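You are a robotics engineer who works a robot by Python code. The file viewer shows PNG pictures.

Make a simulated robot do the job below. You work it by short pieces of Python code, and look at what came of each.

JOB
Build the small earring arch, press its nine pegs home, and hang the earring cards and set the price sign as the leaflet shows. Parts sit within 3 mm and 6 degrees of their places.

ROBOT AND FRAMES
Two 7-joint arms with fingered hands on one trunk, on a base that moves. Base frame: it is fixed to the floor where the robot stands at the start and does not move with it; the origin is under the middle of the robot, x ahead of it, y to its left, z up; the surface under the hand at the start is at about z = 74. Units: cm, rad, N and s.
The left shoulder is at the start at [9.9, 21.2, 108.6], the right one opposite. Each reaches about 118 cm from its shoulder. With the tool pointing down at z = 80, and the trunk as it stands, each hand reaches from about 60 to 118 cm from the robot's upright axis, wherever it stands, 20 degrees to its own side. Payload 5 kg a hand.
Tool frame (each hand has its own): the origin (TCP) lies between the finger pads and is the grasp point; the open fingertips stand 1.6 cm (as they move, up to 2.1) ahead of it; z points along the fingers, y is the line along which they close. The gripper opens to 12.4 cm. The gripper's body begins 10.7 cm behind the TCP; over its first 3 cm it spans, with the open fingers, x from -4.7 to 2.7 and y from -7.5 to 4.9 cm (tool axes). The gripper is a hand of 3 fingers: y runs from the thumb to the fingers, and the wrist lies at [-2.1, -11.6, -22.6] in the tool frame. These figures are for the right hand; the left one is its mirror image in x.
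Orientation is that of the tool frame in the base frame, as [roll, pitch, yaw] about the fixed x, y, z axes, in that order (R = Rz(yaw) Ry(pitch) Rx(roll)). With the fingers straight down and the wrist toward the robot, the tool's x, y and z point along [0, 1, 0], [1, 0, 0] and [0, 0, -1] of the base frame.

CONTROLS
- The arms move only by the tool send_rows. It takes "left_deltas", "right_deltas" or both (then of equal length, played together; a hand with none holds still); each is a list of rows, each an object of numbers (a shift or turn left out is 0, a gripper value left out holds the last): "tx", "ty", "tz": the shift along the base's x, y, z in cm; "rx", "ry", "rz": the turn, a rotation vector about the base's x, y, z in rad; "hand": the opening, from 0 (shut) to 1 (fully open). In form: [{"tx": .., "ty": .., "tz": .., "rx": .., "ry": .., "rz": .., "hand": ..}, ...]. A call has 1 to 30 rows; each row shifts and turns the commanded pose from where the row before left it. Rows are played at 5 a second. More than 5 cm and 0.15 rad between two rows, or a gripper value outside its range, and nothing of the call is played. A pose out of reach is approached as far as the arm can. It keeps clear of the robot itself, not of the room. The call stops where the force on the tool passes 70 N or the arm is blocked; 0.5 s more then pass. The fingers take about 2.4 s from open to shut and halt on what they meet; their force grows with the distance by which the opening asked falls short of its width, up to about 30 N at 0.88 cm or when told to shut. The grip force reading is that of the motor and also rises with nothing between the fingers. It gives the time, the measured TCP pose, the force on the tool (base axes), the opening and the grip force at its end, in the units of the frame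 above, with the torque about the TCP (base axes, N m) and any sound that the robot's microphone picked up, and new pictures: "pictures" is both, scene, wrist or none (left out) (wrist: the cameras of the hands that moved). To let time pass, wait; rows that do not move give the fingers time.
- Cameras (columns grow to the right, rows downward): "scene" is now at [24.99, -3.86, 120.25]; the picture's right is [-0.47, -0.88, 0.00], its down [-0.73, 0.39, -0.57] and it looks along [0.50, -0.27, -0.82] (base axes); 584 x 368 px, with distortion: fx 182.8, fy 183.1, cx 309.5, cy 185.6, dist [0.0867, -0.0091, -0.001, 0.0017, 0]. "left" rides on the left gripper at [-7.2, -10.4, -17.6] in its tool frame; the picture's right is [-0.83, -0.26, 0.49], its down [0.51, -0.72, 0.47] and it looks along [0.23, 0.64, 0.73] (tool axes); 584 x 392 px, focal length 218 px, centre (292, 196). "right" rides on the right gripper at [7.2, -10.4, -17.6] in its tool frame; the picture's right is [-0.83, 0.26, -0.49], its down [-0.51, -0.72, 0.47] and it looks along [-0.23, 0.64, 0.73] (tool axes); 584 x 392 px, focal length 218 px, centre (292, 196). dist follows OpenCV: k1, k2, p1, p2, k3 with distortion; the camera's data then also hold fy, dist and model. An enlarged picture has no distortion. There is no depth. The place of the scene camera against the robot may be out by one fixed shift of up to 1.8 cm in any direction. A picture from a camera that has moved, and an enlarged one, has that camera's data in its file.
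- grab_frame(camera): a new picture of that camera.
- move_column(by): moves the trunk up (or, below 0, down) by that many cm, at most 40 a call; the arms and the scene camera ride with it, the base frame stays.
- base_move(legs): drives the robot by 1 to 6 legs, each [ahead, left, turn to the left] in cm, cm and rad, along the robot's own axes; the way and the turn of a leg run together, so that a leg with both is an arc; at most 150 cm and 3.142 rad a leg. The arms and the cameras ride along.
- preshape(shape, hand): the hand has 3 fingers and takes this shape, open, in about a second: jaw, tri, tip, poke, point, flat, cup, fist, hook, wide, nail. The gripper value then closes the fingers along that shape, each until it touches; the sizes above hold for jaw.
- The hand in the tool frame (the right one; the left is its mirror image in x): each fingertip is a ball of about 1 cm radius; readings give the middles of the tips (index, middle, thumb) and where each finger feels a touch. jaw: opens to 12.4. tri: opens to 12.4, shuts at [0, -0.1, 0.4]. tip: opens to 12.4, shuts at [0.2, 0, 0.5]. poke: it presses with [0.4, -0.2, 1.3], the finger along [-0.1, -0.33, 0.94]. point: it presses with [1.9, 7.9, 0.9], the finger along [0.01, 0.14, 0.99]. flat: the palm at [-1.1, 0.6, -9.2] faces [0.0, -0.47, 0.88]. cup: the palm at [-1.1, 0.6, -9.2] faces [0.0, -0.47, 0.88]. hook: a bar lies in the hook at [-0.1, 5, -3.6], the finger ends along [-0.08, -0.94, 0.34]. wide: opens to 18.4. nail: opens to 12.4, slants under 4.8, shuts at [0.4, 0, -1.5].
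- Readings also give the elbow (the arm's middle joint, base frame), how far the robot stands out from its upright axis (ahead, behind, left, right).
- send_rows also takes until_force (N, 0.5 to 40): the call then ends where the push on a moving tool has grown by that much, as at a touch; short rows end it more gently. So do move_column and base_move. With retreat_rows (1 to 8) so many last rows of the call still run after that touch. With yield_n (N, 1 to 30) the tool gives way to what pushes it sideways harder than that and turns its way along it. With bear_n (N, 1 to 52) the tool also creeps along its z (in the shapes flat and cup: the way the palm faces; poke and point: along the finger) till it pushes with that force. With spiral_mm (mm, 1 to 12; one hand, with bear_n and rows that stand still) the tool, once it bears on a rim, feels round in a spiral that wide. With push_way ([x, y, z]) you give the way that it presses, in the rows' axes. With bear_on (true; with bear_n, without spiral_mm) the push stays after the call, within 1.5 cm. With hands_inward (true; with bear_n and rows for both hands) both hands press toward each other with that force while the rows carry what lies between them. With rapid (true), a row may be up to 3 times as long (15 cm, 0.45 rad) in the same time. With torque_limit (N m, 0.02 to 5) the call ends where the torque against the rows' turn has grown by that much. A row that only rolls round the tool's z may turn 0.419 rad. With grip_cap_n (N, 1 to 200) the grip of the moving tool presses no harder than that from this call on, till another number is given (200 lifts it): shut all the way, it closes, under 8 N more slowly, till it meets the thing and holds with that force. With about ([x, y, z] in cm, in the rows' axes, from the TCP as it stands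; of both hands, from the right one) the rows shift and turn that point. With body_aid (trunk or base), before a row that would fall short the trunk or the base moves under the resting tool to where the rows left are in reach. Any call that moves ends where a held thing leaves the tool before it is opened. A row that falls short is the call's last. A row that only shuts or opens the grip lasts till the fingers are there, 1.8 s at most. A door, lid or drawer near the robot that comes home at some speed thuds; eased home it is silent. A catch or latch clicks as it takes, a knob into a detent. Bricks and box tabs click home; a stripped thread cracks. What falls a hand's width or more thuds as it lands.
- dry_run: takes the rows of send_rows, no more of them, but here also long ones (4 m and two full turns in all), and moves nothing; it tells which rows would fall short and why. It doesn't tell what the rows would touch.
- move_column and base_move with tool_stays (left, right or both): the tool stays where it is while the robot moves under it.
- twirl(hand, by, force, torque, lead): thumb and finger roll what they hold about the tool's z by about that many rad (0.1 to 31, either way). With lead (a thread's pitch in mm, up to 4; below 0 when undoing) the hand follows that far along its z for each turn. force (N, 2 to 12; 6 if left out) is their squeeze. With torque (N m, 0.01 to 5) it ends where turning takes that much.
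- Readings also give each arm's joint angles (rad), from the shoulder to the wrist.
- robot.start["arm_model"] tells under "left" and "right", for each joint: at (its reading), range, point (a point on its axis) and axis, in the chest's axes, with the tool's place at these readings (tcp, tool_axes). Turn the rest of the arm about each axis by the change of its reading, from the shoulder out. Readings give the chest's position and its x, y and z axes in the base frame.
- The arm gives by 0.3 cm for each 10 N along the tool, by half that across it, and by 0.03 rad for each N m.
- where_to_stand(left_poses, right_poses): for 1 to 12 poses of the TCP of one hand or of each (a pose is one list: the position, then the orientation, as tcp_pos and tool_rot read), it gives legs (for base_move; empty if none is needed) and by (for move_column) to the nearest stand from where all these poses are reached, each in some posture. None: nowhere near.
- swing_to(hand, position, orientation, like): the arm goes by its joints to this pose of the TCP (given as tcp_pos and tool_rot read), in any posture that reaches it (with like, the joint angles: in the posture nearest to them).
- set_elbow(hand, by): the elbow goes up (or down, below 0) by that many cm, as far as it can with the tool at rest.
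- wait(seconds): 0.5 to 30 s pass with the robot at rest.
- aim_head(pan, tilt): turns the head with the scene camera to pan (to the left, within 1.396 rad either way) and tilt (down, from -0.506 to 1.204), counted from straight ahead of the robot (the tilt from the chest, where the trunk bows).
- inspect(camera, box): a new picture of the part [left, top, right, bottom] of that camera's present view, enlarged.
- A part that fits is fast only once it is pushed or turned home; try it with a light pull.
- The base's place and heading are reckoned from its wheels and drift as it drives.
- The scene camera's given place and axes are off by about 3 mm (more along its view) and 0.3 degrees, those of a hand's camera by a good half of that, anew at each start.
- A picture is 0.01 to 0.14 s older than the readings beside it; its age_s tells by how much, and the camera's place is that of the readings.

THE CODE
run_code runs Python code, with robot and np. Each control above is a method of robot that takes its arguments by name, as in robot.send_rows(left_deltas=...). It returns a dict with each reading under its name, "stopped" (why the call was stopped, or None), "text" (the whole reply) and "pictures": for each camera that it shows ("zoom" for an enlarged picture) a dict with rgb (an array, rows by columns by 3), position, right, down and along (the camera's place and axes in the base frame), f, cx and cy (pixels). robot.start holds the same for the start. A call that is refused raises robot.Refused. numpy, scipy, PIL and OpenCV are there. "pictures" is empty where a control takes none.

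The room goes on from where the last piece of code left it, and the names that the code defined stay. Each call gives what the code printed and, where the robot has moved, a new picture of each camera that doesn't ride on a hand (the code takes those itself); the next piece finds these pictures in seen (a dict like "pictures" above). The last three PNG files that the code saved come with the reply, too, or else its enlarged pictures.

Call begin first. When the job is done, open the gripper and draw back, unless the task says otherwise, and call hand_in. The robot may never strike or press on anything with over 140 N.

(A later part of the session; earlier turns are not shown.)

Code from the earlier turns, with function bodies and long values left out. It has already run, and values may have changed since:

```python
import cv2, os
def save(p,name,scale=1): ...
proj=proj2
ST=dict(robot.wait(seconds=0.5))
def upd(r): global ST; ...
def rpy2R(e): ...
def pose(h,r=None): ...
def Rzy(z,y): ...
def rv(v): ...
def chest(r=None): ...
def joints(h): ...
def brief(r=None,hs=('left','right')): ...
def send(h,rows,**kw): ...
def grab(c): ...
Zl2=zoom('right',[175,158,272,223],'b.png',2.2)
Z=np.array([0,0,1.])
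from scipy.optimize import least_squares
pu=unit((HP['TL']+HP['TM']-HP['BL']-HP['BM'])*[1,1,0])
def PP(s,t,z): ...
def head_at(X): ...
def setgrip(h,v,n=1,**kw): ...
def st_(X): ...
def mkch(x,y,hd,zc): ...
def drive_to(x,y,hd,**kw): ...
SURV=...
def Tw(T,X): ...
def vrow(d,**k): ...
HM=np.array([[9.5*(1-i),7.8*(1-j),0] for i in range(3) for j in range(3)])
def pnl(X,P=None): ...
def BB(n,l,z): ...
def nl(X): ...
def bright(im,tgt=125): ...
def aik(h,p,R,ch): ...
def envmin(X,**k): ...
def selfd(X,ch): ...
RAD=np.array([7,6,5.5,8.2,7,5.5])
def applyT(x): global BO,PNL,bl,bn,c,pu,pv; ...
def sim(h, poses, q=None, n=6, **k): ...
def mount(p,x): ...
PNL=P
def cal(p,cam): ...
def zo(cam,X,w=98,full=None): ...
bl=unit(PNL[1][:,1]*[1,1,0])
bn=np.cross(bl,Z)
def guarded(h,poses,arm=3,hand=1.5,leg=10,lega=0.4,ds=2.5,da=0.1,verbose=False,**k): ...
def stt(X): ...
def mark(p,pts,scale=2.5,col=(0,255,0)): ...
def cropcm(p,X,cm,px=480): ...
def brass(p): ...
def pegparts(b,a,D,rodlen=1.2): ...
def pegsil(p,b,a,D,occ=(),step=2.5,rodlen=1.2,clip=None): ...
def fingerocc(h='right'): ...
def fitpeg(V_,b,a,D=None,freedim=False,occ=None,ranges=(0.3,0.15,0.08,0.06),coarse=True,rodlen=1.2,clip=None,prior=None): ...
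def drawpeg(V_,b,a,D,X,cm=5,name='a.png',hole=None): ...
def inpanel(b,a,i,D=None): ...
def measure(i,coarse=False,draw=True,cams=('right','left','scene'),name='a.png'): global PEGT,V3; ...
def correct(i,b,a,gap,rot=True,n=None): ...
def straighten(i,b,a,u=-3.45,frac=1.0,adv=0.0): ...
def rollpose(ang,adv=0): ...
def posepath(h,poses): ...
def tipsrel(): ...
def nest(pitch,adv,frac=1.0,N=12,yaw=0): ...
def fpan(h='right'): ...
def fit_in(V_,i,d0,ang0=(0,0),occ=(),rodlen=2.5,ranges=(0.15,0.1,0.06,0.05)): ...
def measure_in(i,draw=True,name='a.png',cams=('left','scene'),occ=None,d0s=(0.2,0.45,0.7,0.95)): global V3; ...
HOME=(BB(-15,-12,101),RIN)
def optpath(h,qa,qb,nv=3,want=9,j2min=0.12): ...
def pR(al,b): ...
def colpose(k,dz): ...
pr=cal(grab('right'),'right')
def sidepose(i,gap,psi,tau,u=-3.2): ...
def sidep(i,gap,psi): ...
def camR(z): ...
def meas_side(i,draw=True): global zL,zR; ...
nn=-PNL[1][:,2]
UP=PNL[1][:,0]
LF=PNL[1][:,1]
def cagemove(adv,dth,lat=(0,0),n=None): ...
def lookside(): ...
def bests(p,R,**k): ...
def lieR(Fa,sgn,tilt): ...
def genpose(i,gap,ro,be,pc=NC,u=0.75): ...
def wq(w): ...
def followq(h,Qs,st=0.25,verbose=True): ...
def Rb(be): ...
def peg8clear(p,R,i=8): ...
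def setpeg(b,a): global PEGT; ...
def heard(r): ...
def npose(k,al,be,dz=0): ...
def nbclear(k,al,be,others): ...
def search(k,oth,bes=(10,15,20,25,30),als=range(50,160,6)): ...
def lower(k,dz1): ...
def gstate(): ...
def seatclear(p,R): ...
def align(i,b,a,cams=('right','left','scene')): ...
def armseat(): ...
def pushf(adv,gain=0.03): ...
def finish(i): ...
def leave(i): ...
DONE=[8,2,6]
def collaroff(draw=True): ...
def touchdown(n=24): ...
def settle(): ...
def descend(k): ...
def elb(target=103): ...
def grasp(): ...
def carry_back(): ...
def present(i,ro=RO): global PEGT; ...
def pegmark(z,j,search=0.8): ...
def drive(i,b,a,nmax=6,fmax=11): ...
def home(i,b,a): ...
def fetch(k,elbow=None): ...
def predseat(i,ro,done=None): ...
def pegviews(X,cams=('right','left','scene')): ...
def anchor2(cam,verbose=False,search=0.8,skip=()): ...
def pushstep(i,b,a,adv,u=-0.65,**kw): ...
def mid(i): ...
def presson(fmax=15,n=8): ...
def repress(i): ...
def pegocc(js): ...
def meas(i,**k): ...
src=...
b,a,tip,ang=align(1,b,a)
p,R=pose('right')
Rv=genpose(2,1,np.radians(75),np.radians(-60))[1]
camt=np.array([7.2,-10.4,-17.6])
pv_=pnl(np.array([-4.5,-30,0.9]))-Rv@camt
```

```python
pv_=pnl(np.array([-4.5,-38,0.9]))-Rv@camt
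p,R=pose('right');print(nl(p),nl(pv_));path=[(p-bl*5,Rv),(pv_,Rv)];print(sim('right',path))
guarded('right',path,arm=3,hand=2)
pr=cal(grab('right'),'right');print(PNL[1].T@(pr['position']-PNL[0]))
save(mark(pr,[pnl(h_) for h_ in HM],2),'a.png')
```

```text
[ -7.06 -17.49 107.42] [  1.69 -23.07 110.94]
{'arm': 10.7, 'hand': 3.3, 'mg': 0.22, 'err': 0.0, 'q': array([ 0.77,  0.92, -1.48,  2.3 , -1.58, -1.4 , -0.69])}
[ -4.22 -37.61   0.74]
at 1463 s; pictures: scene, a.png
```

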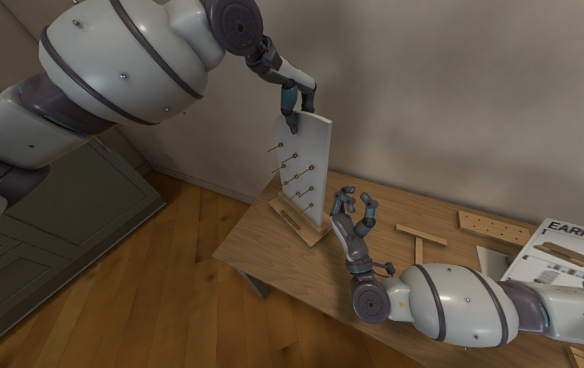

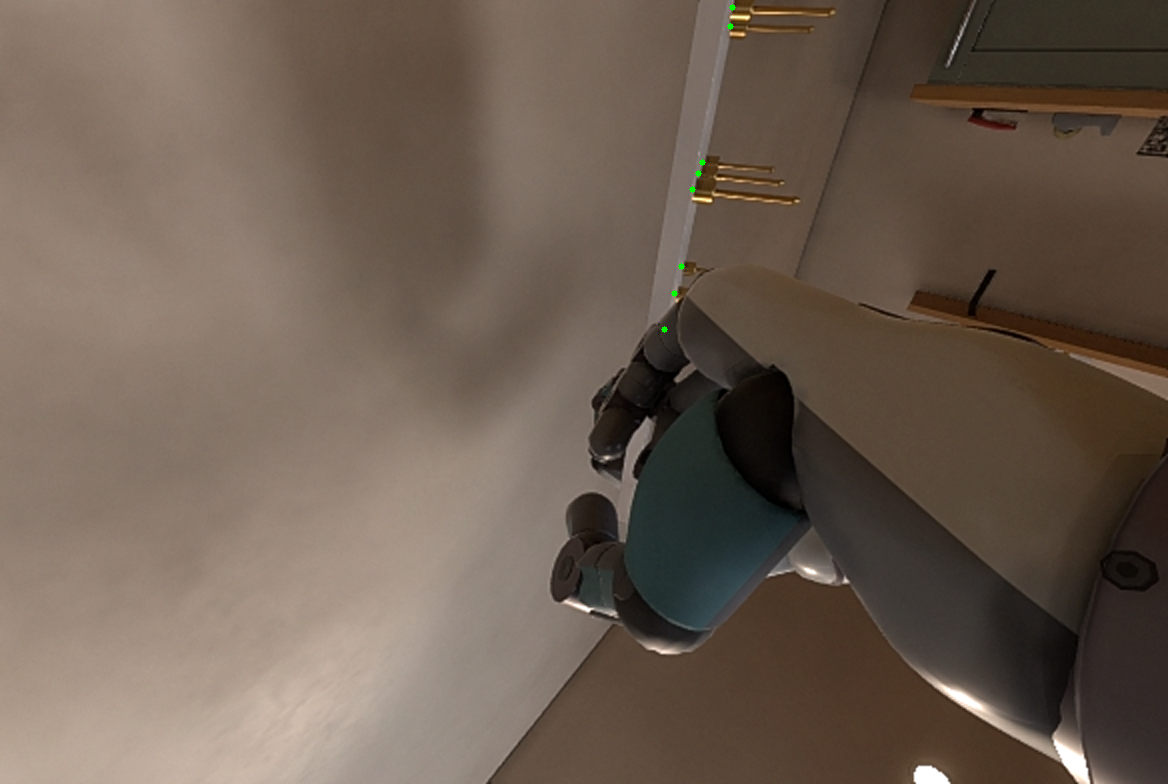

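```python
ims=[]
for dz,row in ((0,4),(9.5,1),(-6.5,7)):
    if dz: guarded('right',[(pv_+UP*dz,Rv)],arm=2.5,hand=2)
    z=zo('right',pnl(HM[row]+[0,0,1.5]),w=98);q=cropcm(z,pnl(HM[row]+[0,0,1.0]),5.5,580);ims.append(bright(q['rgb'],120)[:578,:578])
save(np.hstack(ims),'a.png')
```

```text
at 1467 s; pictures: scene, a.png
```

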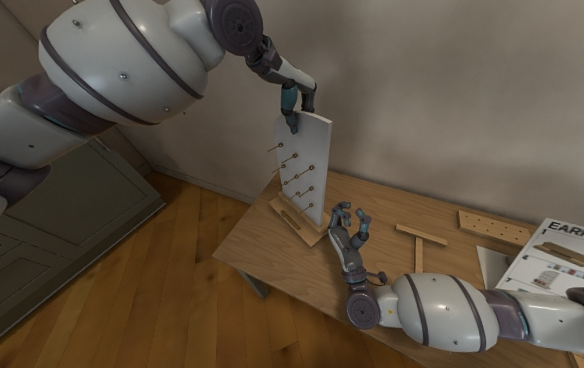

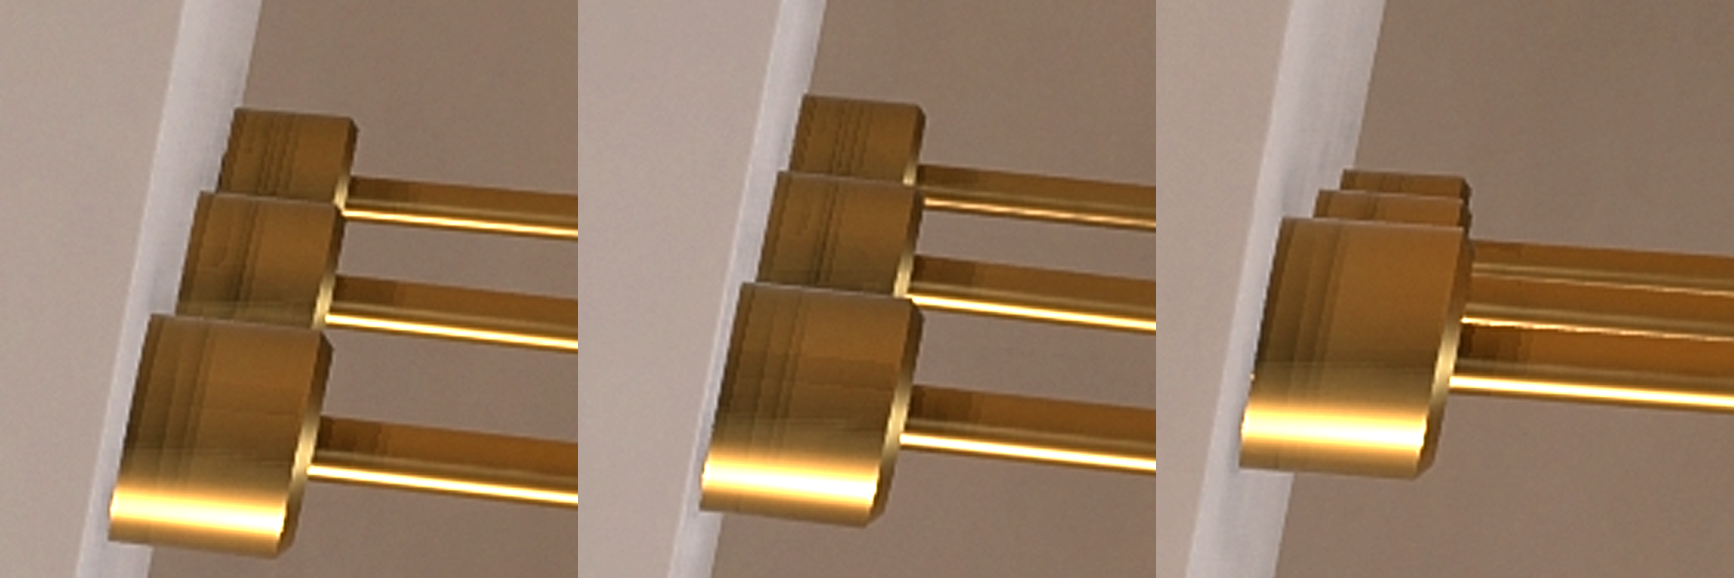

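```python
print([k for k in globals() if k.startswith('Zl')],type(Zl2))
print(SURV.keys());print(SURV['TR'])
v=Zl2 if isinstance(Zl2,dict) else Zl2[0]
print(v['rgb'].shape);save(bright(v['rgb'],170),'a.png',2.5)
```

```text
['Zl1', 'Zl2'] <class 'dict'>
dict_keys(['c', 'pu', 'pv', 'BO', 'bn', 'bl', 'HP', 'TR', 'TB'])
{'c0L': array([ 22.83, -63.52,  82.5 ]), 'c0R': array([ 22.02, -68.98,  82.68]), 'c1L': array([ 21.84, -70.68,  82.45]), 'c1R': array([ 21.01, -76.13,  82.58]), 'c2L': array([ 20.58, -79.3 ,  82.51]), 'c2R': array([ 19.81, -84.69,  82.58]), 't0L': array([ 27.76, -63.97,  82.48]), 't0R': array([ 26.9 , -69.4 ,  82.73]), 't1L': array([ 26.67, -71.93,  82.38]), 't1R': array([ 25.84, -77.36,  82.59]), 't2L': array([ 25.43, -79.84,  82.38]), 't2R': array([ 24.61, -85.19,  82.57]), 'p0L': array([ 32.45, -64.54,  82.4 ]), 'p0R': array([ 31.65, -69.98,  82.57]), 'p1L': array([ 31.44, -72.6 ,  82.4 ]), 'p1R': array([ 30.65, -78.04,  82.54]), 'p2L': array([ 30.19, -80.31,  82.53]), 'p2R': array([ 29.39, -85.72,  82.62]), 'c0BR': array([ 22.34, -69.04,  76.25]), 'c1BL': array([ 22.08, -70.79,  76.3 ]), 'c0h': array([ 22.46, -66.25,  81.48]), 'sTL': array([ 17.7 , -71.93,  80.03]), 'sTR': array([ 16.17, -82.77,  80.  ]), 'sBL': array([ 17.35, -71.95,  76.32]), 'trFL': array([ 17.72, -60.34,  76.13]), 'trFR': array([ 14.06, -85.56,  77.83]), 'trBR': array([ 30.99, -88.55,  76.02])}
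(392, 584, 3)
at 1467 s; pictures: a.png
```

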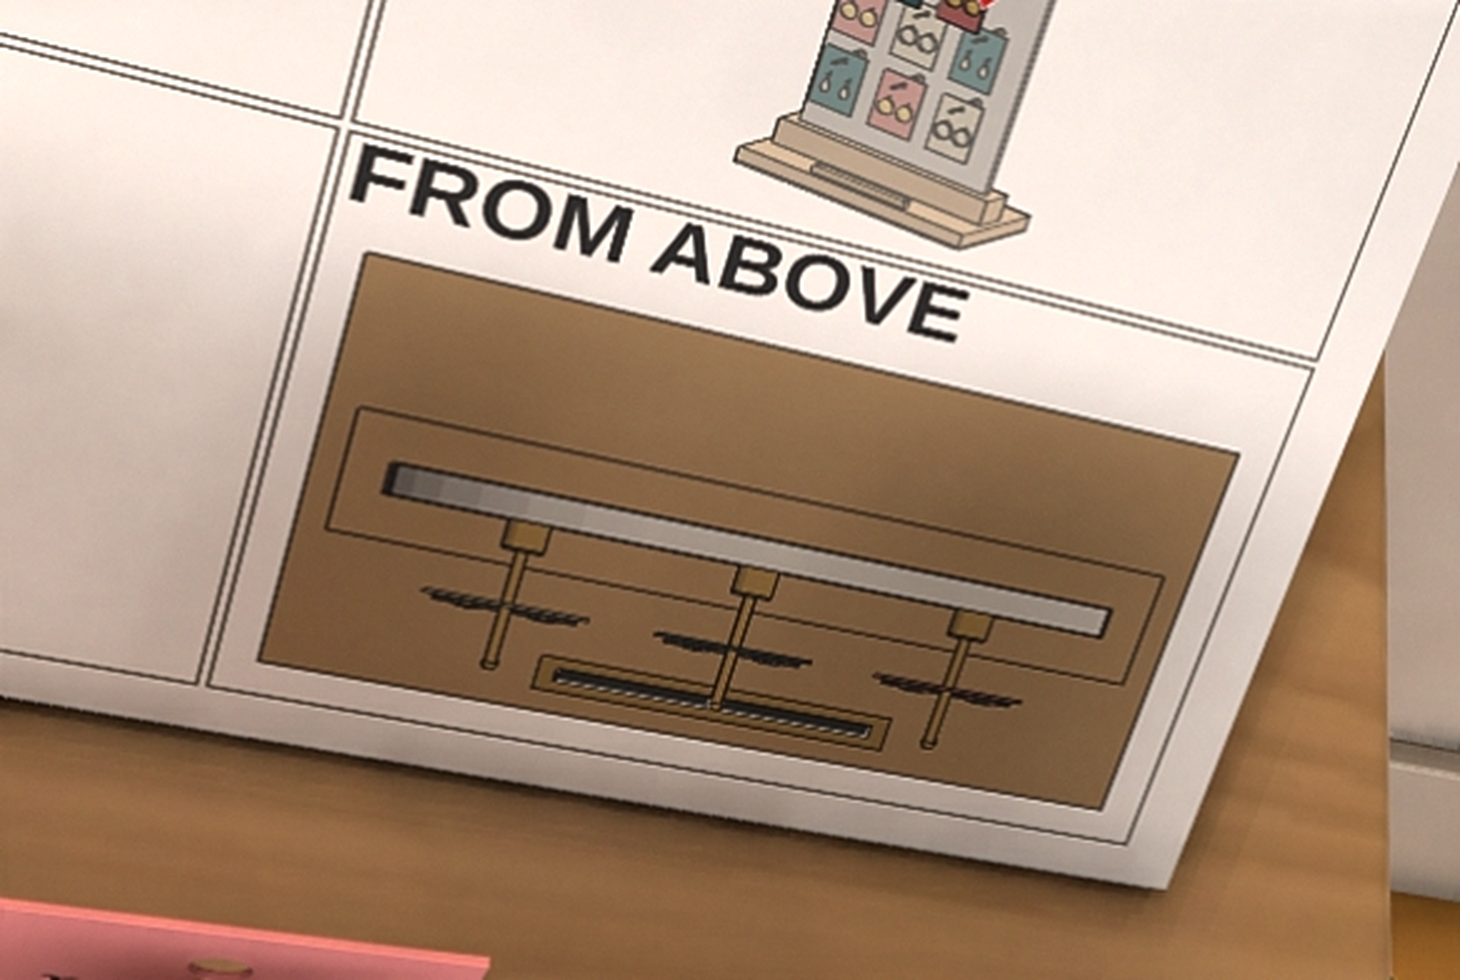

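```python
srcp=np.float32([(366,253),(1239,454),(1103,809),(258,660)])/2.5-0.5
Hm=cv2.getPerspectiveTransform(srcp,np.float32([(0,0),(1500,0),(1500,800),(0,800)]))
im=cv2.warpPerspective(bright(v['rgb'],170),Hm,(1500,800),flags=cv2.INTER_CUBIC)
for y_ in range(350,800,50): cv2.line(im,(0,y_),(25,y_),(255,0,0),1);cv2.putText(im,str(y_),(28,y_+5),0,0.5,(255,0,0))
save(im,'a.png')
g=im.astype(float).mean(2)
for x0,x1 in ((230,300),(370,440),(640,720),(790,860),(1060,1130),(1200,1280)):
    pr_=g[:,x0:x1].mean(1);seg=pr_[560:650];w_=np.clip(np.median(seg)-seg-8,0,None);print(x0,560+(w_*np.arange(len(seg))).sum()/w_.sum(), 430+pr_[430:480].argmin())
```

```text
230 608.7162995905334 432
370 610.0437569344265 432
640 608.784107789737 433
790 609.2170101409064 433
1060 609.8132080173419 434
1200 608.2378226767956 434
at 1467 s; pictures: a.png
```

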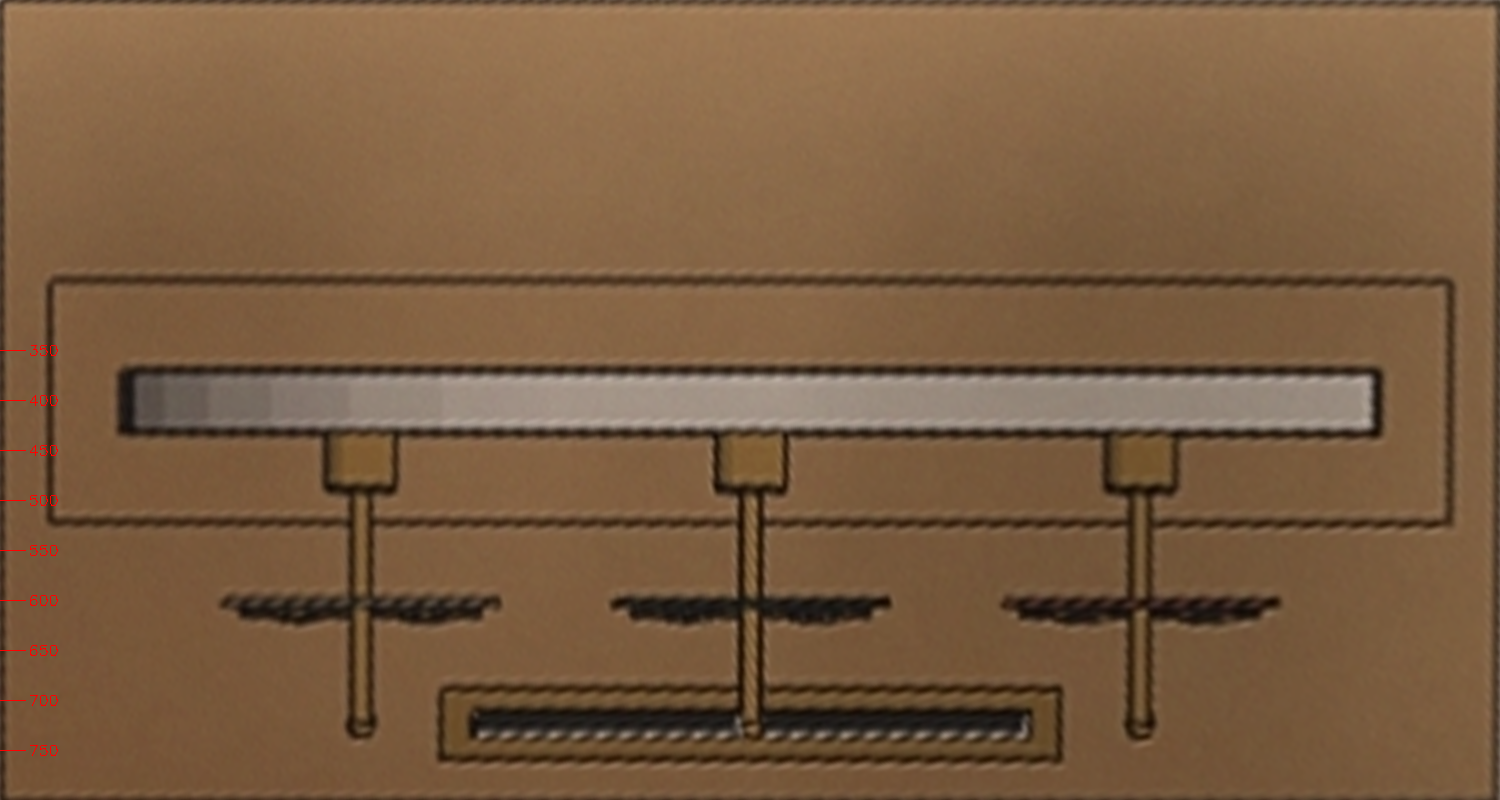

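```python
def fromsurv(X):
    Y=X-SURV['c'];return PP(Y@SURV['pu'],Y@SURV['pv'],X[2])
TRN={k:fromsurv(v_) for k,v_ in SURV['TR'].items()}
for k in TRN: print(k,np.round(st_(TRN[k]),1),np.round(TRN[k],1))
ch=chest();print('robot',st_(ch[0]),np.degrees(np.arctan2(pu[1],pu[0])))
def edgeR(n_,be):
    y=np.cross(Z,n_);return rv(y*np.radians(be))@Rzy(n_,y)
for be in (35,45,55):
    print(be)
    for k in ('c0','c2','p0','p2'):
        X=(TRN[k+'L']+TRN[k+'R'])/2-Z*1.7;print('  ',k,bests(X,edgeR(pu,be)))
    for i in (0,2,6,8):
        X=pnl(HM[i]+[-0.7,0,4.8]);print('  ',i,bests(X,edgeR(bn,be),pegs=False))
```

```text
c0L [-19.8 -37.5  82.5] [ 23.3 -63.1  82.5]
c0R [-19.7 -43.1  82.7] [ 22.5 -68.6  82.7]
c1L [-19.6 -44.8  82.5] [ 22.3 -70.3  82.5]
c1R [-19.5 -50.3  82.6] [ 21.5 -75.8  82.6]
c2L [-19.4 -53.5  82.5] [ 21.  -78.9  82.5]
c2R [-19.3 -58.9  82.6] [ 20.3 -84.3  82.6]
t0L [-14.9 -37.2  82.5] [ 28.2 -63.6  82.5]
t0R [-14.8 -42.7  82.7] [ 27.3 -69.   82.7]
t1L [-14.6 -45.2  82.4] [ 27.1 -71.5  82.4]
t1R [-14.6 -50.7  82.6] [ 26.3 -77.   82.6]
t2L [-14.6 -53.2  82.4] [ 25.9 -79.5  82.4]
t2R [-14.5 -58.6  82.6] [ 25.1 -84.8  82.6]
p0L [-10.2 -37.   82.4] [ 32.9 -64.1  82.4]
p0R [-10.1 -42.5  82.6] [ 32.1 -69.6  82.6]
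p1L [ -9.8 -45.1  82.4] [ 31.9 -72.2  82.4]
p1R [ -9.7 -50.6  82.5] [ 31.1 -77.6  82.5]
p2L [ -9.8 -52.9  82.5] [ 30.7 -79.9  82.5]
p2R [ -9.7 -58.4  82.6] [ 29.9 -85.3  82.6]
c0BR [-19.4 -43.1  76.3] [ 22.8 -68.7  76.3]
c1BL [-19.4 -44.8  76.3] [ 22.5 -70.4  76.3]
c0h [-19.7 -40.3  81.5] [ 22.9 -65.9  81.5]
sTL [-23.5 -46.7  80. ] [ 18.1 -71.6  80. ]
sTR [-23.2 -57.6  80. ] [ 16.6 -82.4  80. ]
sBL [-23.8 -46.8  76.3] [ 17.8 -71.6  76.3]
trFL [-25.4 -35.3  76.1] [ 18.1 -60.   76.1]
trFR [-24.8 -60.7  77.8] [ 14.5 -85.2  77.8]
trBR [ -7.7 -60.9  76. ] [ 31.5 -88.1  76. ]
robot [-54.04  18.9  133.92] -9.318719813439795
35
   c0 ([-0.65, 0.1, 1.2, 1.72, -1.13, 1.33, 0.35], 0.5, 11.5, -0.6)
   c2 ([-0.64, 0.36, 1.28, 1.24, -1.04, 1.52, 0.19], 0.49, 11.9, -0.7)
   p0 ([-0.53, 0.22, 1.17, 1.69, -1.22, 1.28, 0.47], 0.62, 7.4, -0.7)
   p2 ([-0.58, 0.48, 1.21, 1.21, -1.04, 1.42, 0.25], 0.57, 8.2, -0.6)
   0 ([2.26, 0.05, -2.19, 1.91, 0.78, -1.48, 1.1], 0.38, 5.1, 5.5)
   2 ([2.48, 0.03, -2.36, 2.32, 0.83, -1.5, 1.47], 0.2, 10.6, 5.5)
   6 ([0.79, 0.08, -0.99, 1.74, -0.54, -1.5, -0.04], 0.49, 7.5, 5.9)
   8 ([0.6, 0.3, -1.02, 2.12, -0.6, -1.61, -0.05], 0.39, 8.4, 5.9)
45
   c0 ([0.21, 1.74, -1.93, 1.76, 1.26, 1.38, -1.18], 0.62, 12.2, -0.1)
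   c2 ([-0.67, 0.4, 1.27, 1.28, -1.13, 1.51, 0.36], 0.48, 12.7, -0.1)
   p0 ([0.23, 1.8, -1.76, 1.71, -1.91, -1.23, 2.12], 0.77, 10.1, -0.2)
   p2 ([-0.58, 0.51, 1.23, 1.24, -1.17, 1.46, 0.44], 0.55, 10.2, -0.1)
   0 ([2.29, 0.12, -2.18, 1.93, 0.85, -1.32, 1.14], 0.39, 5.0, 4.9)
   2 ([2.53, 0.11, -2.36, 2.33, 0.83, -1.32, 1.5], 0.18, 11.0, 4.9)
   6 ([0.76, 0.07, -0.88, 1.78, -0.4, -1.49, -0.06], 0.47, 6.3, 5.2)
   8 ([0.67, 0.35, -1.02, 2.16, -0.37, -1.65, 0.07], 0.35, 9.1, 5.2)
55
   c0 ([0.02, 1.8, -1.73, 1.78, -1.93, -1.26, 2.13], 0.73, 13.2, 0.4)
   c2 ([0.13, 1.65, -2.0, 1.31, 1.2, 1.53, -0.77], 0.48, 13.6, 0.3)
   p0 ([0.09, 1.85, -1.6, 1.72, 1.16, 1.12, -0.83], 0.72, 12.4, 0.3)
   p2 ([0.16, 1.69, -1.83, 1.25, 1.11, 1.4, -0.6], 0.61, 13.0, 0.4)
   0 ([2.31, 0.19, -2.16, 1.93, 0.91, -1.17, 1.16], 0.4, 4.9, 4.2)
   2 ([2.56, 0.21, -2.37, 2.33, 0.83, -1.14, 1.51], 0.18, 9.8, 4.2)
   6 ([0.7, 0.0, -0.72, 1.8, -0.3, -1.47, -0.14], 0.41, 5.7, 4.5)
   8 ([1.75, 0.45, -2.06, 2.19, 0.34, -1.53, 1.17], 0.33, 4.3, 4.5)
at 1467 s; pictures: none, as the robot has not moved
```

```python
p,R=pose('right');guarded('right',[(p-bn*14,R),HOME],arm=2.5,hand=2)
print(ST['left_wrist_force'],ST['left_moment'])
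anchor2('scene',True)
send('left',[{'hand':0.15},{},{},{'hand':0.3},{},{}]);brief(hs=('left',))
anchor2('scene',True)
p,R=pose('left');print(sim('left',[(p+Z*10,R)],pegs=False))
r=send('left',[vrow(Z*1.0)]*10+[{}]);brief(hs=('left',));LASTL=None
anchor2('left',True)
save(bright(grab('left')['rgb']),'a.png',2)
```

```text
[0.2, -0.8, 1.6] [0.0, 0.0, 0.12]
scene [0.087, -0.39, 0.013, -0.005, -0.0, 0.008] cost 14.9 drop [] [(8, [-0.003, -0.004]), (6, [-0.003, 0.011]), (7, [0.001, 0.018]), (5, [-0.008, -0.011]), (2, [0.008, -0.024]), (3, [0.022, -0.027]), (0, [-0.003, 0.004]), (4, [-0.006, 0.02]), (1, [0.009, 0.018])]
L p [ 59.16  18.37 119.12] rot [-3.126, -0.005, 1.025] F [0.2, -0.2, 0.5] M [-0.03, -0.03, 0.01] op 3.48 gf 0.1
  t 1476.9 stopped None | left_mean force: [-0.16, -0.05, 0.22] | right_mean force: [0.0, -0.14, 0.0]
scene [0.822, -0.983, -0.029, -0.011, -0.007, 0.011] cost 114.1 drop [2, 1] [(8, [-0.043, 0.001]), (6, [-0.013, 0.029]), (7, [-0.002, 0.045]), (5, [0.043, -0.054]), (2, [0.15, -0.09]), (4, [0.063, -0.005]), (1, [0.196, -0.042])]
{'arm': 15.2, 'hand': 1.7, 'mg': 0.57, 'err': 0.0, 'q': array([ 1.78,  0.58, -1.07,  1.86,  1.42, -1.44,  0.34])}
L p [ 59.28  18.58 129.1 ] rot [-3.127, -0.005, 1.027] F [0.1, 0.5, -0.6] M [0.0, 0.01, 0.04] op 3.48 gf 0.0
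  t 1479.5 stopped None |
at 1480 s; pictures: scene, a.png
```

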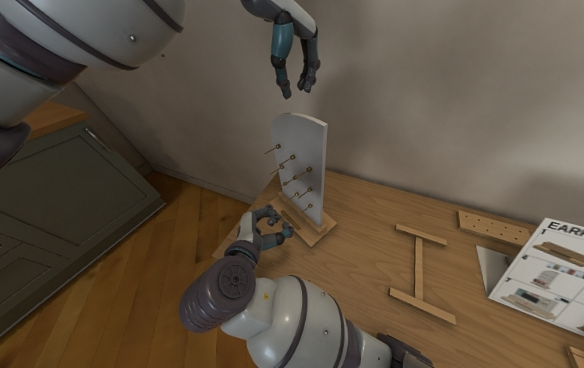

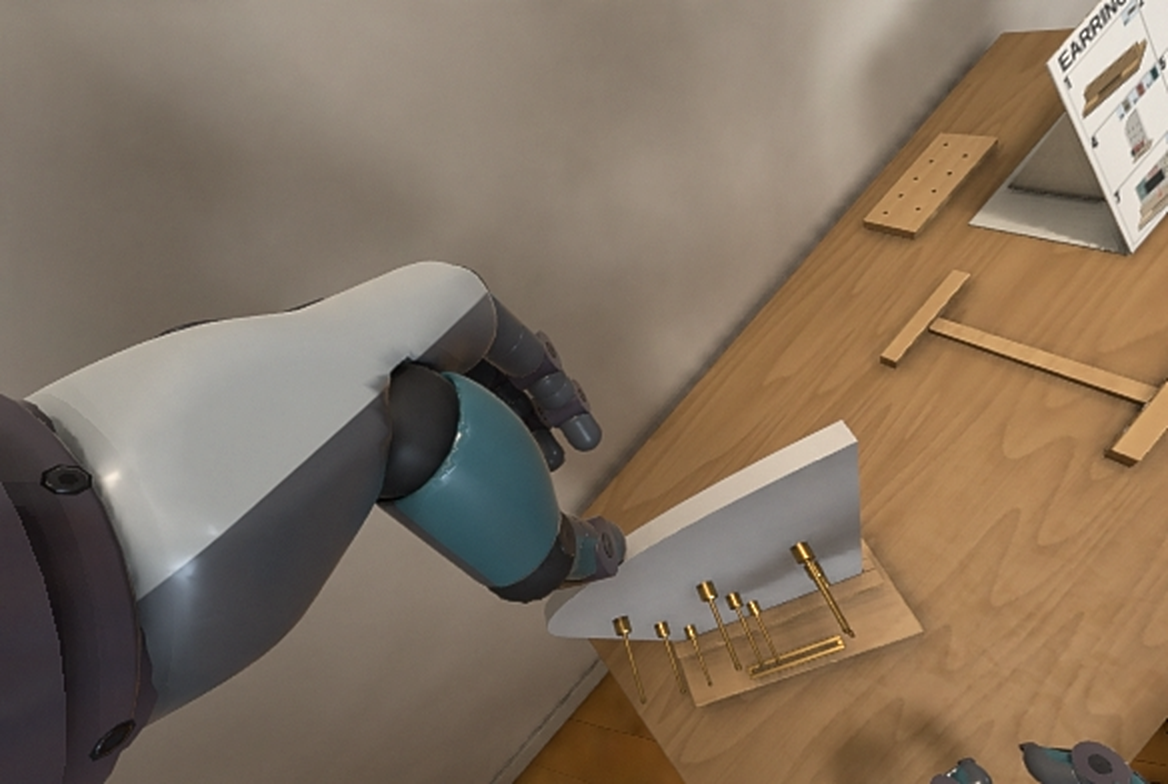

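```python
PNL_old=[PNL[0].copy(),PNL[1].copy()]
def setP(P0,A):
    global PNL,nn,UP,LF
    PNL=[np.array(P0),np.array(A)];nn=-A[:,2];UP=A[:,0];LF=A[:,1]
piv=PNL[0]-UP*23.6;Rr=rv(-bl*np.radians(2.2));print((Rr@UP)@bn)
setP(piv+Rr@(PNL[0]-piv),Rr@PNL[1])
def pegobs(cam,js=range(9),search=0.8):
    full=grab(cam);obs=[];seenf=set()
    for i in js:
        if i in seenf: continue
        X=pnl(HM[i]+[0,0,0.7]);uv=proj(cal(full,cam),X)[0]
        if not(12<uv[0]<572 and 12<uv[1]<full['rgb'].shape[0]-12) or (X-full['position'])@full['along']<3: continue
        z=zo(cam,X,full=full)
        for j in js:
            if j in seenf: continue
            u_=proj(z,pnl(HM[j]+[0,0,0.7]))[0]
            if not(40<u_[0]<544 and 40<u_[1]<z['rgb'].shape[0]-40): continue
            o=pegmark(z,j,search)
            if o: obs.append((z,j,o[1]));seenf.add(j)
    return obs
def fitpanel2(views):
    P0,A=PNL
    def f(x):
        A2=rv(x[3:6])@A;r=[]
        for k,obs in enumerate(views):
            m=x[6+6*k:12+6*k]
            for z,j,uv in obs:
                X=P0+x[:3]+A2@(HM[j]+[0,0,0.7]);r.append((proj(mount(z,m),X)[0]-uv)*np.linalg.norm(X-z['position'])/z['f']/0.02)
            r+= [m[:3]/0.12,m[3:]/0.004]
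        return np.concatenate(r)
    s=least_squares(f,np.zeros(6+6*len(views)),loss='soft_l1',x_scale='jac');x=s.x
    setP(P0+x[:3],rv(x[3:6])@A);print('moved',np.round(x[:3],2),np.round(np.degrees(x[3:6]),2),'lean fwd',round(np.degrees(-UP@bn),2),'cost',round(s.cost,1),[[o[1] for o in v_] for v_ in views],nl(PNL[0]))
vs_=[pegobs(cm) for cm in ('scene','left','right')];fitpanel2([v_ for v_ in vs_ if len(v_)>=2])
```

```text
-0.018273922559801748
moved [ 0.12 -0.02  0.03] [-0.06 -0.19  0.27] lean fwd 1.24 cost 3.3 [[0, 1, 2, 4, 5, 7, 8], [1, 4], [6, 7, 8]] [-0.99  0.06 99.99]
at 1480 s; pictures: 4707_zoom.png, 4708_zoom.png, 4709_zoom.png
```

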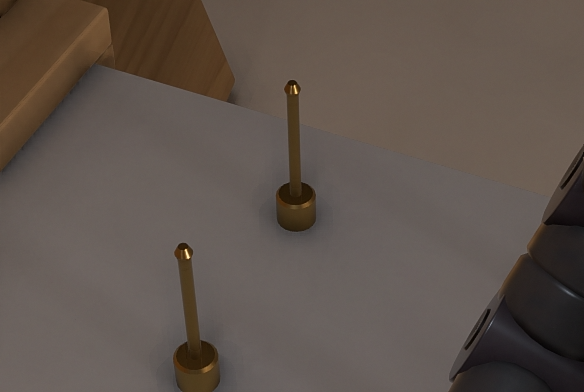

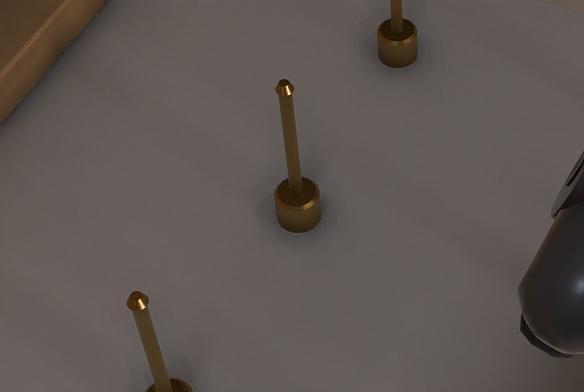

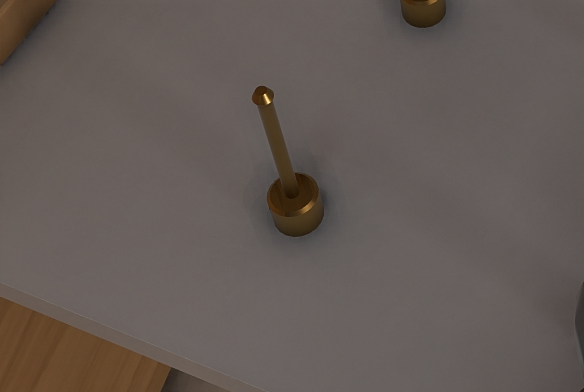

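```python
upd(robot.preshape(shape='tip',hand='right'))
for v_ in (0.6,0.52,0.44):
    setgrip('right',v_,2);print(v_,ST['right_opening'],ST['right_fingertips'])
ch=chest();q=joints('right');print(q)
BC=45
TRAY=(PP(-19,-48,96),edgeR(pu,BC));FRONT=(BB(-15,-4,100),edgeR(bn,BC))
def yawpose(X,hd,be=BC): return X,edgeR(np.array([np.cos(np.radians(hd)),np.sin(np.radians(hd)),0]),be)
for path in ([FRONT,yawpose(PP(-14,25,98),-33),yawpose(PP(-14,0,98),-25),yawpose(PP(-16,-25,98),-15),TRAY],):
    for k in range(1,len(path)+1): print(sim('right',path[:k]))
```

```text
0.6 7.36 [[0.02, 4.72, 0.5], [-1.32, -0.37, -5.72], [0.11, -4.65, 0.32]]
0.52 6.4 [[0.03, 4.16, 0.56], [-1.32, -0.37, -5.72], [-0.02, -4.26, 0.42]]
0.44 5.41 [[0.02, 3.69, 0.57], [-1.18, -0.38, -5.7], [0.0, -3.76, 0.31]]
[ 0.47  0.02 -1.07  2.25 -0.97 -1.78 -0.51]
{'arm': 8.2, 'hand': 9.8, 'mg': 0.24, 'err': 0.0, 'q': array([ 0.49, -0.12, -0.85,  2.16, -0.7 , -1.7 , -0.38])}
{'arm': 7.8, 'hand': 4.5, 'mg': 0.03, 'err': 7.7, 'q': array([ 0.55,  0.53, -1.07,  2.48, -0.52, -1.89,  0.04])}
{'arm': 7.8, 'hand': 4.5, 'mg': 0.03, 'err': 14.3, 'q': array([ 1.26,  1.94, -2.25,  2.48, -1.39, -0.7 ,  1.41])}
{'arm': 7.8, 'hand': 4.5, 'mg': 0.03, 'err': 14.3, 'q': array([ 1.18,  2.48, -2.12,  2.35, -2.44, -0.5 ,  2.41])}
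{'arm': 7.8, 'hand': 4.5, 'mg': 0.03, 'err': 14.3, 'q': array([ 1.1 ,  2.32, -2.26,  1.74, -2.62, -1.08,  2.58])}
at 1485 s; pictures: scene
```

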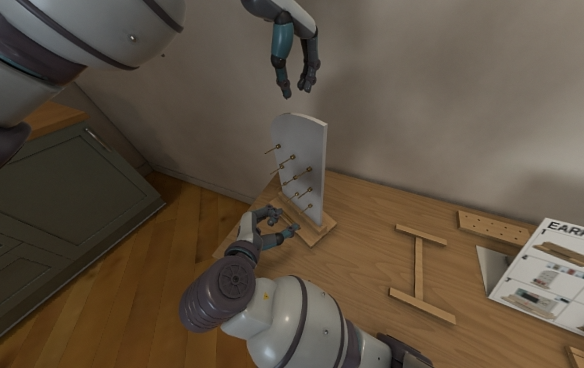

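```python
print({k:ST[k] for k in ST if 'base' in k or 'chest' in k})
def evalbase(s,t,hd,zc=133.9,be=45):
    X=PP(s,t,0);ch_=mkch(X[0],X[1],hd,zc);out=[]
    poses=[((TRN[k+'L']+TRN[k+'R'])/2-Z*1.7,edgeR(pu,be)) for k in ('c0','c2','p0','p2')]+[(pnl(HM[i]+[-0.7,0,4.8]),edgeR(bn,be)) for i in (0,2,6,8)]+[yawpose(PP(-12,t_,92),-22,be) for t_ in (25,5,-15)]
    for p_,R_ in poses:
        o=aik('right',p_,R_,ch_)
        if o is None: out.append(None);continue
        Q,mg,X_=o;cl=np.minimum((envmin(X_,pegs=False)-RAD).min(1),(selfd(X_[:,1:],ch_)-RAD[1:]).min(1)+2);s_=np.minimum(mg/0.4,cl/5);j=s_.argmax()
        out.append((round(float(s_[j]),1),round(float(Q[j,3]),1)))
    return out
for s,t,hd in [(-56,19,0.35),(-64,19,0.35),(-70,19,0.35),(-64,19,0.0),(-70,19,0.0),(-66,30,0.0),(-70,25,-0.16),(-66,10,0.2)]:
    print(s,t,hd,evalbase(s,t,hd))
```

```text
{'chest position': [-1.47, -1.83, 134.11], 'chest axes': [[0.8998, 0.3325, -0.2825], [-0.3466, 0.938, 0.0], [0.265, 0.0979, 0.9593]]}
-56 19 0.35 [(1.5, 1.7), (1.2, 1.2), (1.9, 1.7), (1.4, 1.2), (1.0, 2.0), (0.4, 2.4), (1.2, 1.8), (0.8, 2.2), None, None, (0.1, 2.5)]
-64 19 0.35 [(1.8, 1.7), (1.3, 1.2), (1.9, 1.6), (1.5, 1.1), (1.0, 1.9), (0.6, 2.3), (1.4, 1.7), (1.0, 2.1), None, None, (0.3, 2.4)]
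-70 19 0.35 [(1.9, 1.6), (1.5, 1.1), (1.9, 1.5), (1.6, 1.0), (1.1, 1.8), (0.9, 2.2), (1.5, 1.6), (1.3, 2.0), (0.2, 2.4), (0.1, 2.5), (0.5, 2.3)]
-64 19 0.0 [(2.0, 1.7), (2.2, 1.3), (2.0, 1.6), (2.2, 1.1), (0.8, 1.7), (1.1, 2.1), (0.9, 1.5), (1.4, 1.9), (0.3, 2.4), (0.1, 2.5), (0.4, 2.3)]
-70 19 0.0 [(2.1, 1.7), (2.3, 1.2), (2.0, 1.5), (2.2, 1.0), (0.9, 1.5), (1.3, 2.0), (0.9, 1.4), (1.7, 1.8), (0.6, 2.3), (0.3, 2.4), (0.7, 2.2)]
-66 30 0.0 [(2.1, 1.4), (1.7, 0.7), (2.0, 1.3), (1.1, 0.5), (1.2, 1.9), (0.6, 2.3), (1.4, 1.7), (1.1, 2.1), (0.2, 2.4), (0.3, 2.4), (0.9, 2.1)]
-70 25 -0.16 [(2.4, 1.5), (2.1, 0.9), (2.0, 1.3), (1.6, 0.7), (0.9, 1.6), (1.2, 2.0), (0.8, 1.4), (1.6, 1.9), (0.6, 2.3), (0.5, 2.3), (1.0, 2.1)]
-66 10 0.2 [(1.5, 1.9), (2.0, 1.5), (1.8, 1.8), (2.1, 1.4), (0.9, 1.5), (1.4, 2.0), (1.0, 1.3), (1.4, 1.8), (0.5, 2.3), (0.0, 2.5), (0.2, 2.4)]
at 1485 s; pictures: none, as the robot has not moved
```

```python
send('left',[vrow(Z*1.5)]*4+[{}])
X=PP(-70,20,0);print(X,ST['robot x, y, heading'])
r=drive_to(X[0]+4,X[1]+0.0,0.25);print(r['stopped'],ST['robot x, y, heading'])
r=drive_to(X[0],X[1],0.05);print(r['stopped'],ST['robot x, y, heading'])
head_at(PNL[0]);brief()
def reloc(cams=('scene',),search=1.5):
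    vs_=[pegobs(cm,search=search) for cm in cams];P0=PNL
    def mk(x): return [Tw(x,P0[0]),rv([0,0,x[2]])@P0[1]]
    s=least_squares(lambda x:np.concatenate([proj(z,pnl(HM[j]+[0,0,0.7],mk(x)))[0]-uv for o in vs_ for z,j,uv in o]),np.zeros(3),loss='soft_l1')
    applyT(s.x);setP(*PNL);print('drift',np.round(s.x,4).tolist(),'rms',np.std(s.fun),[[o[1] for o in v_] for v_ in vs_]);return s.x
z=zo('scene',PNL[0],w=140);save(mark(z,[pnl(h_+[0,0,k]) for h_ in HM for k in (0,6.05)],2.2),'a.png')
```

```text
[-16.95   1.77   0.  ] [-2.87, -2.95, 0.35]
None [-13.43, 1.84, 0.25]
None [-16.89, 2.26, 0.055]
L p [ 48.92   3.72 135.15] rot [-3.127, -0.007, 0.727] F [-0.2, -0.4, -0.3] M [-0.04, -0.02, 0.0] op 3.48 gf 0.0
R p [ 29.86   8.69 101.03] rot [-2.943, 1.11, 2.438] F [0.2, -0.7, 0.7] M [0.02, 0.02, 0.0] op 5.4 gf 0.0
  t 1490.7 stopped None |
at 1491 s; pictures: scene, a.png
```

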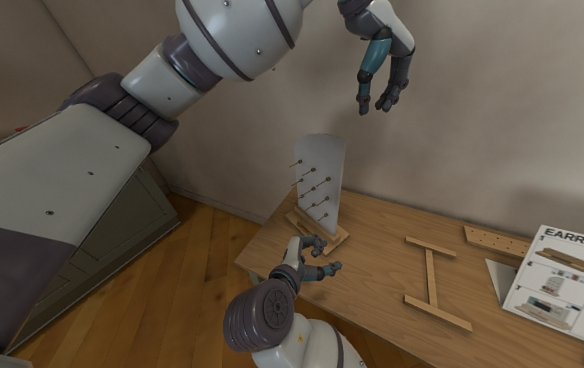

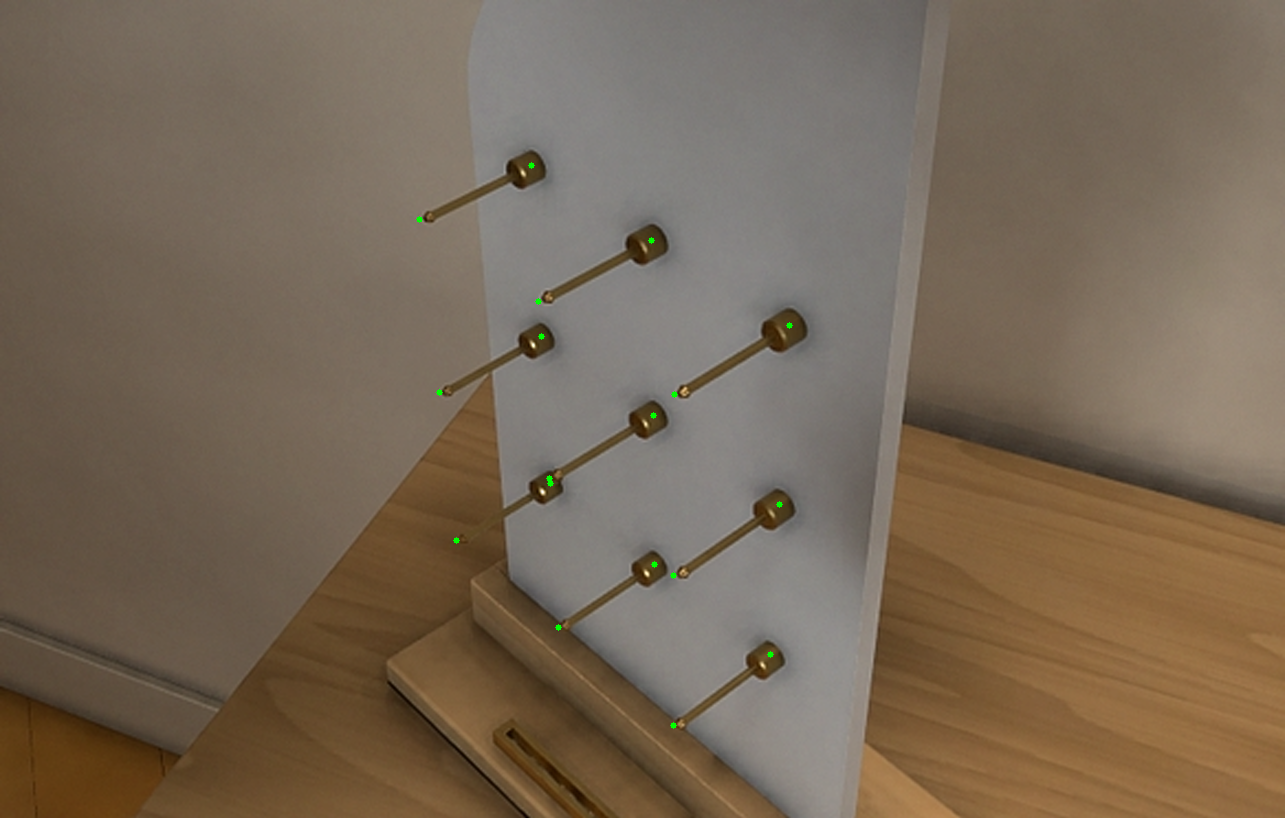

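```python
reloc()
RLC=rpy2R([-3.127,-0.005,1.027]);camL=np.array([-7.2,-10.4,-17.6])
PLC=BB(-6.5,-3.9,147.5)-RLC@camL;print(nl(PLC),sim('left',[(PLC+Z*5,RLC),(PLC,RLC)],pegs=False))
guarded('left',[(PLC+Z*5,RLC),(PLC,RLC)],pegs=False,hand=2)
guarded('right',[(BB(-17,-8,100),edgeR(bn,30))],hand=2,arm=3)
vs_=[pegobs(cm) for cm in ('scene','left','right')];fitpanel2([v_ for v_ in vs_ if len(v_)>=2])
z=zo('left',pnl(np.array([0,0,3.])),w=150);save(mark(z,[pnl(h_+[0,0,k]) for h_ in HM for k in (0,6.05)],2.2),'a.png')
```

```text
drift [0.0709, -0.156, -0.001] rms 0.23831862948466304 [[0, 1, 2, 3, 4, 5, 7, 8]]
[  3.32   3.81 129.79] {'arm': 20.4, 'hand': 9.1, 'mg': 0.5, 'err': 0.0, 'q': array([ 1.79,  0.66, -1.05,  1.51,  1.35, -1.42,  0.19])}
moved [-0.12  0.01 -0.03] [ 0.01  0.08 -0.02] lean fwd 1.17 cost 2.0 [[0, 1, 2, 3, 4, 5, 7, 8], [2, 4, 6, 7, 8]] [-1.09 -0.   99.96]
at 1498 s; pictures: scene, a.png
```

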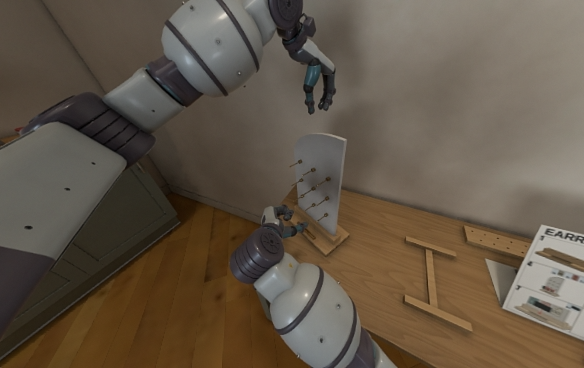

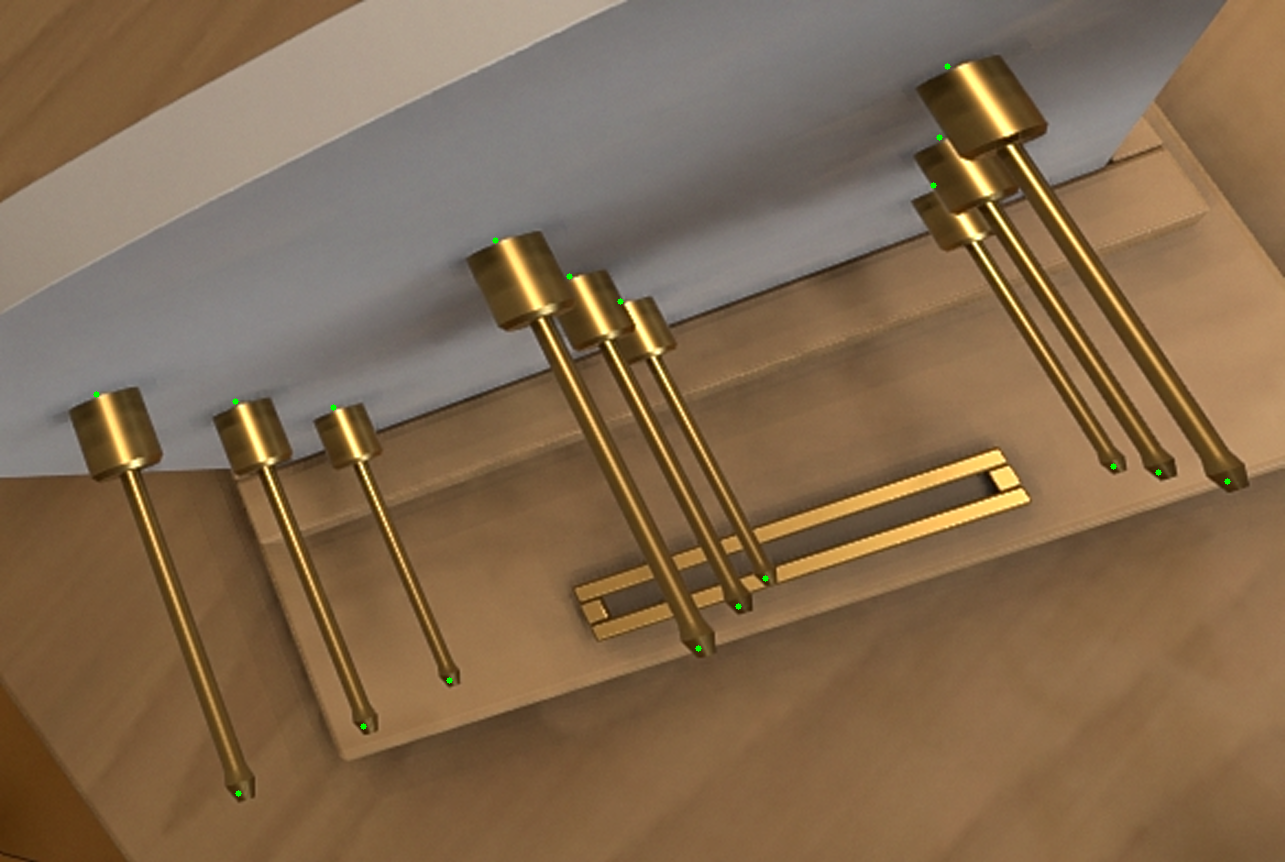

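```python
TRN={k:fromsurv(v_) for k,v_ in SURV['TR'].items()}
ch=chest()
FRONT=(BB(-15,-6,97),edgeR(bn,BC));TRAY=(PP(-19,-48,94),edgeR(pu,BC))
for hds in ((-33,-33,-25),(-45,-55,-40),(-20,-10,-5)):
    path=[FRONT,yawpose(PP(-12,24,94),hds[0]),yawpose(PP(-6,0,92),hds[1]),yawpose(PP(-12,-25,93),hds[2]),TRAY]
    print(hds)
    for k in range(1,len(path)+1):
        o=sim('right',path[:k]);print('  ',o['arm'],o['hand'],o['mg'],o['err'],np.round(o['q'],2))
```

```text
(-33, -33, -25)
   16.1 9.8 0.34 0.0 [ 0.67 -0.06 -0.89  1.96 -0.37 -1.5  -0.37]
   16.1 3.5 0.18 0.0 [ 0.44  0.43 -0.6   2.33 -0.06 -1.35 -0.43]
   16.1 3.5 0.16 0.0 [ 0.14  0.92 -0.17  2.28  0.38 -0.89 -0.43]
   16.1 3.5 0.03 0.0 [-1.12  1.18  0.91  2.11  1.58 -0.21 -1.42]
   16.1 3.5 0.03 0.0 [-0.81  0.96  0.99  1.57  2.28 -1.09 -2.48]
(-45, -55, -40)
   16.1 9.8 0.34 0.0 [ 0.67 -0.06 -0.89  1.96 -0.37 -1.5  -0.37]
   16.1 3.1 0.22 0.0 [ 0.45  0.32 -0.63  2.3  -0.27 -1.48 -0.33]
   16.1 3.1 0.18 0.0 [ 0.23  0.66 -0.21  2.29  0.01 -1.26 -0.25]
   16.1 3.1 0.18 0.0 [-0.79  1.06  0.69  2.2   0.7  -0.44 -0.53]
   16.1 3.1 0.03 0.0 [-0.79  0.95  0.99  1.57  2.26 -1.1  -2.47]
(-20, -10, -5)
   16.1 9.8 0.34 0.0 [ 0.67 -0.06 -0.89  1.96 -0.37 -1.5  -0.37]
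   15.9 4.0 0.18 0.0 [ 0.45  0.55 -0.57  2.34  0.2  -1.2  -0.56]
   15.9 4.0 0.17 0.0 [ 0.18  1.26 -0.3   2.17  0.92 -0.46 -0.84]
   15.9 4.0 0.17 0.0 [ 0.18  1.95 -0.87  1.95  0.79  0.55 -0.53]
   15.9 4.0 0.17 0.0 [ 0.17  1.99 -1.2   1.58  0.77  1.04 -0.48]
at 1498 s; pictures: none, as the robot has not moved
```

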